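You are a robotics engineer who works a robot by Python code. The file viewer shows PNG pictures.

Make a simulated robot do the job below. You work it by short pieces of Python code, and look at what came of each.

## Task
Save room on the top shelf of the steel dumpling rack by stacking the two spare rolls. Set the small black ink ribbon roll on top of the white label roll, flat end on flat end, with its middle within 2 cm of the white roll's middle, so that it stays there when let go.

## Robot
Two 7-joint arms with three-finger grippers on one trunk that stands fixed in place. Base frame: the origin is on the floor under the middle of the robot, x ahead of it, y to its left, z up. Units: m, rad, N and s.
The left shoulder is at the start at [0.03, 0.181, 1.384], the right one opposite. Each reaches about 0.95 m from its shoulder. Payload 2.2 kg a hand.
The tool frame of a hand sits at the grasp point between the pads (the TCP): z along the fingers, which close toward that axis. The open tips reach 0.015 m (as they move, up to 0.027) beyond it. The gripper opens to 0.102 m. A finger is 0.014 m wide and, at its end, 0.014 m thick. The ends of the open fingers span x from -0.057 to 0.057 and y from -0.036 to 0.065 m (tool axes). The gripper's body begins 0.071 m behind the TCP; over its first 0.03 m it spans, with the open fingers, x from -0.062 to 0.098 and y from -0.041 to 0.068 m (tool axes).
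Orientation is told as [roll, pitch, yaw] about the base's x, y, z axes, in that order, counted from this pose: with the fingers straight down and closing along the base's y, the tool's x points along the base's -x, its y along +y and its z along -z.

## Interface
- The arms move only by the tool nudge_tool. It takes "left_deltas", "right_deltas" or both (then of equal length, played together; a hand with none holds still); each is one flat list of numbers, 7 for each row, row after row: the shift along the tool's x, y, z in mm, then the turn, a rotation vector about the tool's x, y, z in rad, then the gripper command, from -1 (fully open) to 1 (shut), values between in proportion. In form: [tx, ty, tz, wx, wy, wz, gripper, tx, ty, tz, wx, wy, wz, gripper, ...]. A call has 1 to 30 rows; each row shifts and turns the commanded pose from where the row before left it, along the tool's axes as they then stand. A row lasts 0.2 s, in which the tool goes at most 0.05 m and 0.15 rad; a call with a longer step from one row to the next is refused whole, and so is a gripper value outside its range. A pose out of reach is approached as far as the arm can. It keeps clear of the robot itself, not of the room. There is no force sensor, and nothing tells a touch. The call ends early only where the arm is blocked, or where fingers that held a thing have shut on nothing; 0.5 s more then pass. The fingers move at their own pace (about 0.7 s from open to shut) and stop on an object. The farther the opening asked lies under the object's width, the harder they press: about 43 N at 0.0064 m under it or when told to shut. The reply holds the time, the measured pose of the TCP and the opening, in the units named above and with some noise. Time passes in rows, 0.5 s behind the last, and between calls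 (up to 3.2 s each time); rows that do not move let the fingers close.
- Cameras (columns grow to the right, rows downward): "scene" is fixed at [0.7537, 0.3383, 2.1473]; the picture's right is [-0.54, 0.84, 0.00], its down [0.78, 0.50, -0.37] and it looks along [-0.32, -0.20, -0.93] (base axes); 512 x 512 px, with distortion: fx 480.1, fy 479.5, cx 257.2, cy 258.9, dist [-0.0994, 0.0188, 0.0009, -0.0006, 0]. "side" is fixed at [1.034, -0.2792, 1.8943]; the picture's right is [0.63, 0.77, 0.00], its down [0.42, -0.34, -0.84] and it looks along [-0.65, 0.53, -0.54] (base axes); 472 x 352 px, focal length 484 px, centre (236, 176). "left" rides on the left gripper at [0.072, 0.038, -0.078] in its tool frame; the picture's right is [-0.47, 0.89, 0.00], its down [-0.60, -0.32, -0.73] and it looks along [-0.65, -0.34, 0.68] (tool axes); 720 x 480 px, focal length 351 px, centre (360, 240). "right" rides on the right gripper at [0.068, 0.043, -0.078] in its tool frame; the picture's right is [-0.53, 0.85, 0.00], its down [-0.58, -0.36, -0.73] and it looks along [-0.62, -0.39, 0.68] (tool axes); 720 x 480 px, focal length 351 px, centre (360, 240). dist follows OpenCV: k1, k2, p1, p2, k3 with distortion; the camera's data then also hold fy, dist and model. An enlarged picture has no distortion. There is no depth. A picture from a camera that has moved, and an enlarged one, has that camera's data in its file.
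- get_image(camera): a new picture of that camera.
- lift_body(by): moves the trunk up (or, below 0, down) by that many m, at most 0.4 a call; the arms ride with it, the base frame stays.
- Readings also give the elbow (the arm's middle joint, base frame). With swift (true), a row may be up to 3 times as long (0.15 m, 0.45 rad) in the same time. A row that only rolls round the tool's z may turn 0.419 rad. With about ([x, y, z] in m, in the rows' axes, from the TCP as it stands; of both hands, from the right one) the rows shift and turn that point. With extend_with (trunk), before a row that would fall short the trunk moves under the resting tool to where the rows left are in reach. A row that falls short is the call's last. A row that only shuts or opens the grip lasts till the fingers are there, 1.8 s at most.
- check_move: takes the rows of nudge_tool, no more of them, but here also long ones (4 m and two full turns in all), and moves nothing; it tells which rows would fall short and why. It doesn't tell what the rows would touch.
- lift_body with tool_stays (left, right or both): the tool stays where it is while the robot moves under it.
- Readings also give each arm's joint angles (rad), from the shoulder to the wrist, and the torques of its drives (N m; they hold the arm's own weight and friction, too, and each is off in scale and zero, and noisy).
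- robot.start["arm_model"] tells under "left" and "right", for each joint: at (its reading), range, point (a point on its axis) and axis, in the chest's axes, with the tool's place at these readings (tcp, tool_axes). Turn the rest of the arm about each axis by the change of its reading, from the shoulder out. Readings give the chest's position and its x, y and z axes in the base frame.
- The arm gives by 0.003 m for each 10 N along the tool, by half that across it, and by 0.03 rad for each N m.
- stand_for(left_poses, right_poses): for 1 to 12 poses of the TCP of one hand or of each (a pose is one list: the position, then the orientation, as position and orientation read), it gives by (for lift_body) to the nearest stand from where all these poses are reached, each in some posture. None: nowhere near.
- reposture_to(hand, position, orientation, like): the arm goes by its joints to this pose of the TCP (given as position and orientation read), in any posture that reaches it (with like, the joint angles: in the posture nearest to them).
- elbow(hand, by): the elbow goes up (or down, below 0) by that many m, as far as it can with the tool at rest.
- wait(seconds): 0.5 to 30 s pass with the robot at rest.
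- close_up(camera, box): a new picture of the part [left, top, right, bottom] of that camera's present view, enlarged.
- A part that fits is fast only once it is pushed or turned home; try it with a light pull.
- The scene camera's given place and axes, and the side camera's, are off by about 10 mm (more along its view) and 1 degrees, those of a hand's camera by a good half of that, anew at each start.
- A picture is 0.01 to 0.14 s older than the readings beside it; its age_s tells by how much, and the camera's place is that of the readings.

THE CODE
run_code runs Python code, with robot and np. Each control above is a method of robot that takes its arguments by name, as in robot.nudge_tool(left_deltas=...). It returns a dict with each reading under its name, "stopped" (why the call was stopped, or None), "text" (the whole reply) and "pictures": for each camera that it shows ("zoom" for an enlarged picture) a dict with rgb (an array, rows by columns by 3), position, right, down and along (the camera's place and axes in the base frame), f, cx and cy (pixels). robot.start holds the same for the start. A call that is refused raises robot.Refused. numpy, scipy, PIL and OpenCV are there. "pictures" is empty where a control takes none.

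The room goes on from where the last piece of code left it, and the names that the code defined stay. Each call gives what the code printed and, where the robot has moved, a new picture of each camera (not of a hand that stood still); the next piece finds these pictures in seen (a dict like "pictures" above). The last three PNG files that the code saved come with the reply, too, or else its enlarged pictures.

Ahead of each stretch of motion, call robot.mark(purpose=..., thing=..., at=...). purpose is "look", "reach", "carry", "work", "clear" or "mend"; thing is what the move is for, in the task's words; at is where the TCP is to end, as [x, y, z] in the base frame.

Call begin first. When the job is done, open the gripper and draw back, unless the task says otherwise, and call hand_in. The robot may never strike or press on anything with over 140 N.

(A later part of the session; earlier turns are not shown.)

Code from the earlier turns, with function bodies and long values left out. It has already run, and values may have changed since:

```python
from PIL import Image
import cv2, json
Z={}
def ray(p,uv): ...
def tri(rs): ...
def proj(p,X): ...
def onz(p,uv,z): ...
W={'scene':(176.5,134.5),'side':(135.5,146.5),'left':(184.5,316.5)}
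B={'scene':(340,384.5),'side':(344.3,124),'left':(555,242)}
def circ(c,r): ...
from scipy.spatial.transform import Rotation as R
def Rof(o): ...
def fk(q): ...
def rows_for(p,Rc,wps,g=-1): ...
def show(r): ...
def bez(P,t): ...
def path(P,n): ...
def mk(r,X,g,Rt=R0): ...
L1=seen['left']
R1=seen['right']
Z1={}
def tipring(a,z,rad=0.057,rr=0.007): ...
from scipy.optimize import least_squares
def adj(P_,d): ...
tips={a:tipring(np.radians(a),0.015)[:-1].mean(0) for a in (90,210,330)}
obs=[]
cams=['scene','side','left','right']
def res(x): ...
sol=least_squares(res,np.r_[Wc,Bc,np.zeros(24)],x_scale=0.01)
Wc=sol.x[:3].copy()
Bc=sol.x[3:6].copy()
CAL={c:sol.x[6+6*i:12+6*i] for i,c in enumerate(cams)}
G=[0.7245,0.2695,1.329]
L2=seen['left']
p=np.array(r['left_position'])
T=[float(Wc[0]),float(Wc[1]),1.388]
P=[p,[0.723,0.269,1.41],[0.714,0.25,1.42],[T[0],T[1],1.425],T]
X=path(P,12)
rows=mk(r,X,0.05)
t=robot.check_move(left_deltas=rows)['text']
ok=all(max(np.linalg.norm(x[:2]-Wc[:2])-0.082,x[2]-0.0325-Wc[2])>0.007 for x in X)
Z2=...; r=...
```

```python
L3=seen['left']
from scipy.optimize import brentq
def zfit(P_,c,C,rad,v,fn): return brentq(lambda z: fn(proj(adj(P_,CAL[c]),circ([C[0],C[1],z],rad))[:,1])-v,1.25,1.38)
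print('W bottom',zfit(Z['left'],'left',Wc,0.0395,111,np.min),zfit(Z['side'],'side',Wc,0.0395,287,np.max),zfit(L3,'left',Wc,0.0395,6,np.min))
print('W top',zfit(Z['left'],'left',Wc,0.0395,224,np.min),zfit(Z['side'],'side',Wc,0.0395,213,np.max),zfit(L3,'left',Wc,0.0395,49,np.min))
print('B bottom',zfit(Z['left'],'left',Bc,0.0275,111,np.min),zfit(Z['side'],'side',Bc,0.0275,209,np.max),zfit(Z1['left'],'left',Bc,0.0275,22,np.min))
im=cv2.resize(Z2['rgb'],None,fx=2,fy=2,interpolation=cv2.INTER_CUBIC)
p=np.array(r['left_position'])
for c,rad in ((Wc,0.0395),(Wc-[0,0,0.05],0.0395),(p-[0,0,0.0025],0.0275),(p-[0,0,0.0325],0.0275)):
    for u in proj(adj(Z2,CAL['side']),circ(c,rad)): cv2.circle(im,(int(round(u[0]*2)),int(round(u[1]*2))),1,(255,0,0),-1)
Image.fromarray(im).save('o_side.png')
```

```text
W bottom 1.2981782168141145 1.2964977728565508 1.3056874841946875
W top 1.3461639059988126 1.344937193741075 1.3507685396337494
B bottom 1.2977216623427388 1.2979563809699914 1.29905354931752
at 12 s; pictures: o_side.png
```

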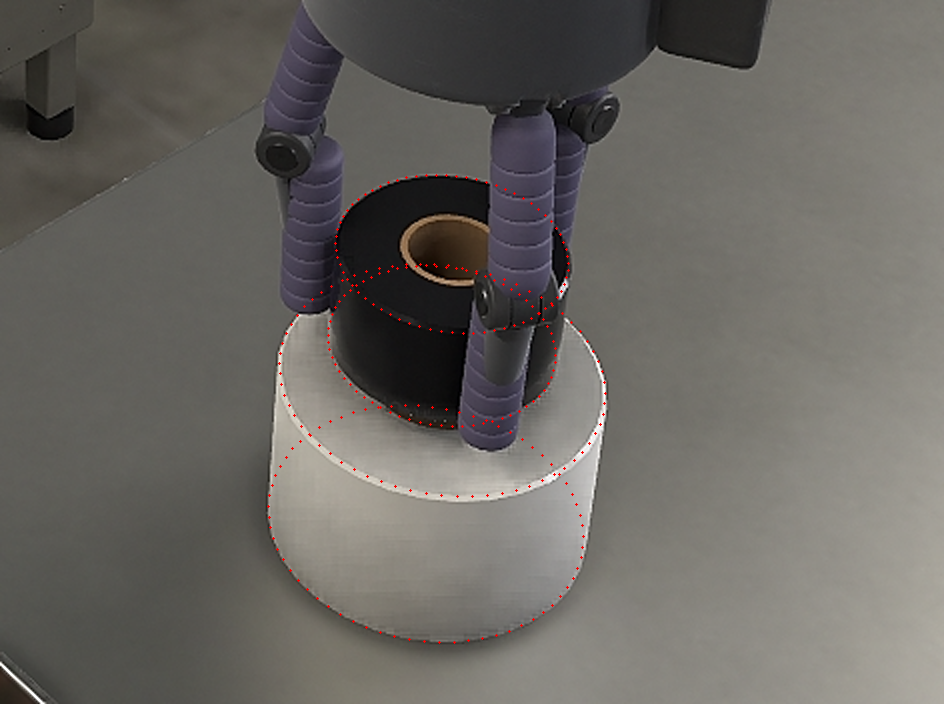

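```python
p=np.array(r['left_position'])
T=[0.6812,0.1645,1.3787]
robot.mark(purpose='carry',thing='small black ink ribbon roll',at=T)
r=robot.nudge_tool(left_deltas=mk(r,path([p,T],3),0.05));show(r)
Z3=robot.close_up(camera='side',box=[260,220,370,330])['pictures']['zoom']
Z3l=robot.close_up(camera='left',box=[200,0,500,200])['pictures']['zoom']
```

```text
{'stopped': None, 'clock': 13.0, 'left_position': [0.6818, 0.165, 1.3794], 'left_orientation': [-0.004, -0.001, 0.0], 'left_opening': 0.052, 'left_joint angles': [-0.11, 0.806, 0.134, 0.923, -0.356, 1.328, 0.204], 'left_joint torques': [-9.68, -23.4, -14.48, -8.42, 0.05, -0.09, 0.17], 'chest position': [0.0044, -0.0009, 1.4476]}
at 13 s; pictures: scene, left, side, 143_zoom.png, 144_zoom.png
```

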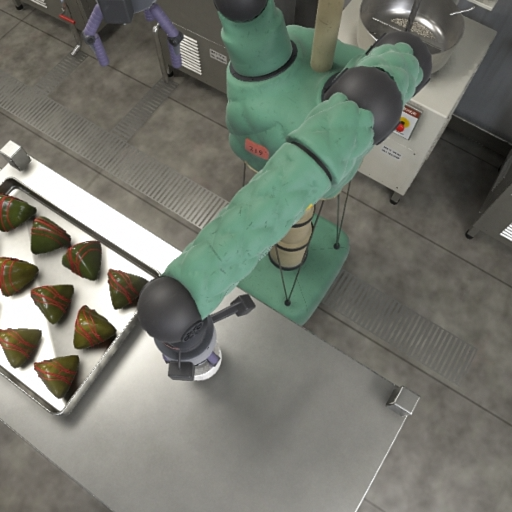

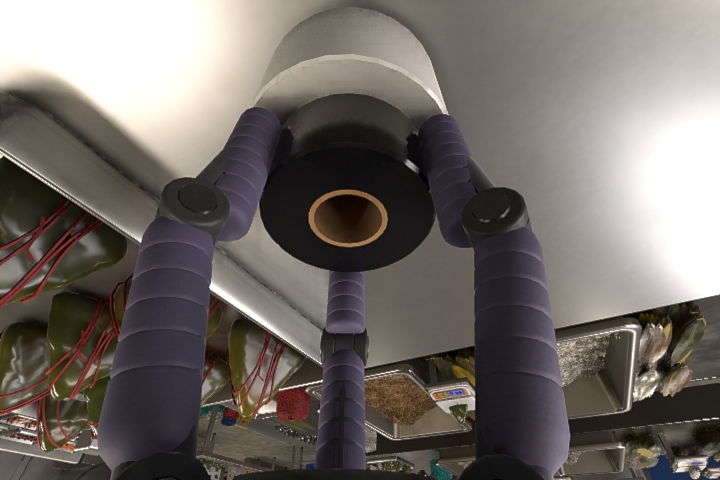

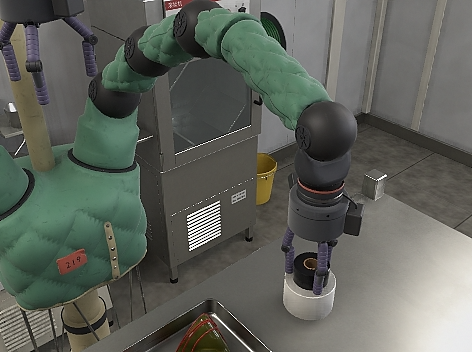

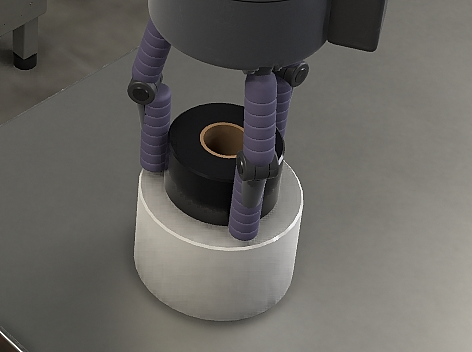

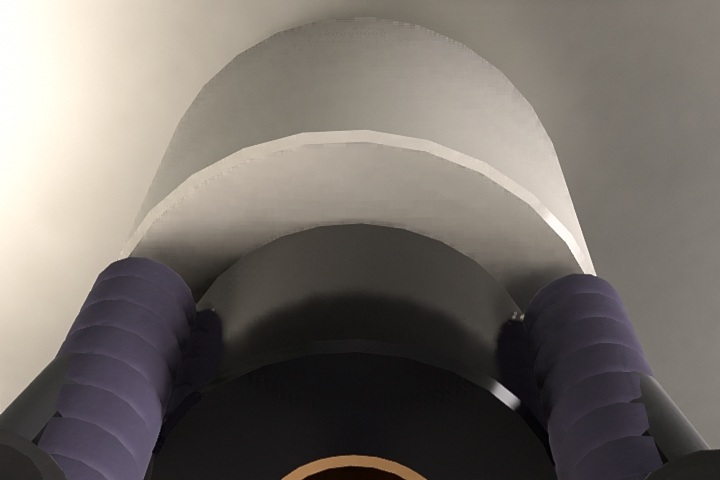

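```python
E=[0.57,0.21,1.50]
robot.mark(purpose='clear',thing='small black ink ribbon roll',at=E)
r=robot.nudge_tool(left_deltas=[0,0,0,0,0,0,-1]);show(r)
p=np.array(r['left_position'])
X=path([p,p+[0,0,0.07],p+[-0.02,0.008,0.10],E],10)
rows=mk(r,X,-1)
t=robot.check_move(left_deltas=rows)['text'];print(t)
if 'every row' in t and r['left_opening']>0.09:
    r=robot.nudge_tool(left_deltas=rows);show(r)
Z4={c:robot.close_up(camera=c,box=b)['pictures']['zoom'] for c,b in (('side',[260,220,370,330]),('scene',[150,305,245,400]))}
```

```text
{'stopped': None, 'clock': 13.9, 'left_position': [0.6815, 0.1652, 1.378], 'left_orientation': [-0.002, 0.002, 0.0], 'left_opening': 0.1, 'left_joint angles': [-0.108, 0.808, 0.134, 0.922, -0.356, 1.33, 0.204], 'left_joint torques': [-9.47, -24.46, -14.9, -8.73, 0.04, -0.05, 0.18], 'chest position': [0.0045, -0.0008, 1.4476]}
every row is in reach
{'stopped': None, 'clock': 16.7, 'left_position': [0.5694, 0.2088, 1.5003], 'left_orientation': [-0.001, -0.003, 0.001], 'left_opening': 0.1, 'left_joint angles': [-0.134, 0.356, 0.175, 1.278, -0.354, 1.389, 0.208], 'left_joint torques': [-7.01, -18.25, -12.93, -8.6, -0.06, -0.15, 0.2], 'chest position': [0.0041, -0.0005, 1.4476]}
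at 17 s; pictures: scene, left, side, 149_zoom.png, 150_zoom.png
```

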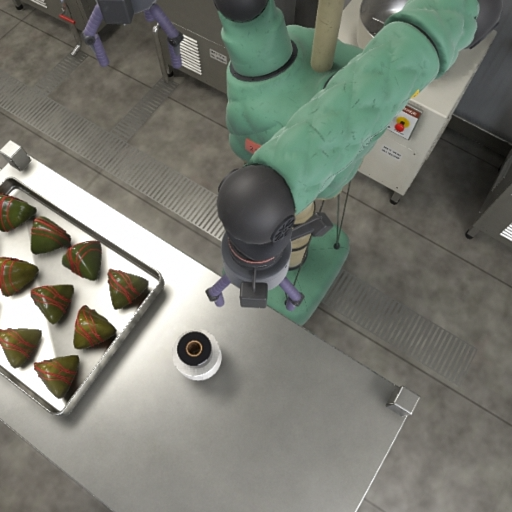

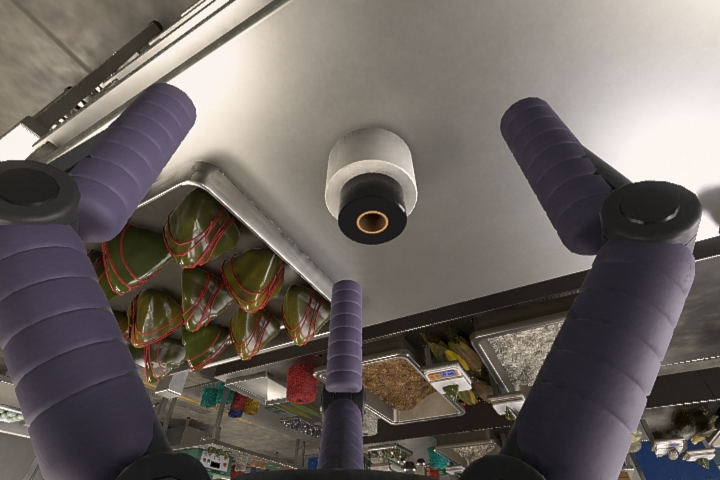

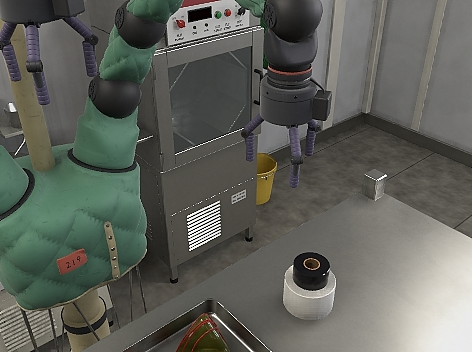

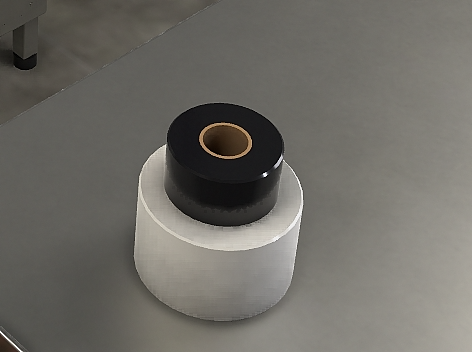

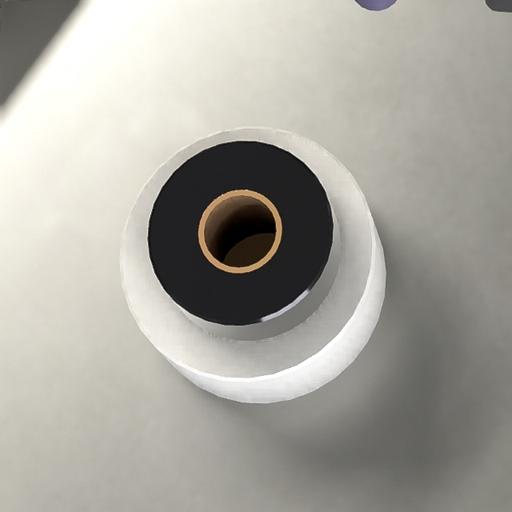

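```python
Bf,e=tri([ray(adj(Z4['side'],CAL['side']),(226,141)),ray(adj(Z4['scene'],CAL['scene']),(240,231.5)),ray(adj(seen['left'],CAL['left']),(372,222))])
Wf=onz(adj(Z4['scene'],CAL['scene']),(249,254),Wc[2])
print(Bf,e,Wf,Wc,'offset',np.linalg.norm(Bf[:2]-Wf[:2]),'dz',Bf[2]-Wc[2])
```

```text
[0.68157365 0.1649272  1.37710695] [array([-0.0002,  0.0002,  0.0003]), array([ 0.0006, -0.    , -0.0001]), array([-0.0004, -0.0002, -0.0003])] [0.68231606 0.16466894 1.346877  ] [0.68229503 0.16405934 1.346877  ] offset 0.000786049361994659 dz 0.0302299475828407
at 17 s; pictures: none, as the robot has not moved
```

Request:
hand_in()

```text
Handed in.
```

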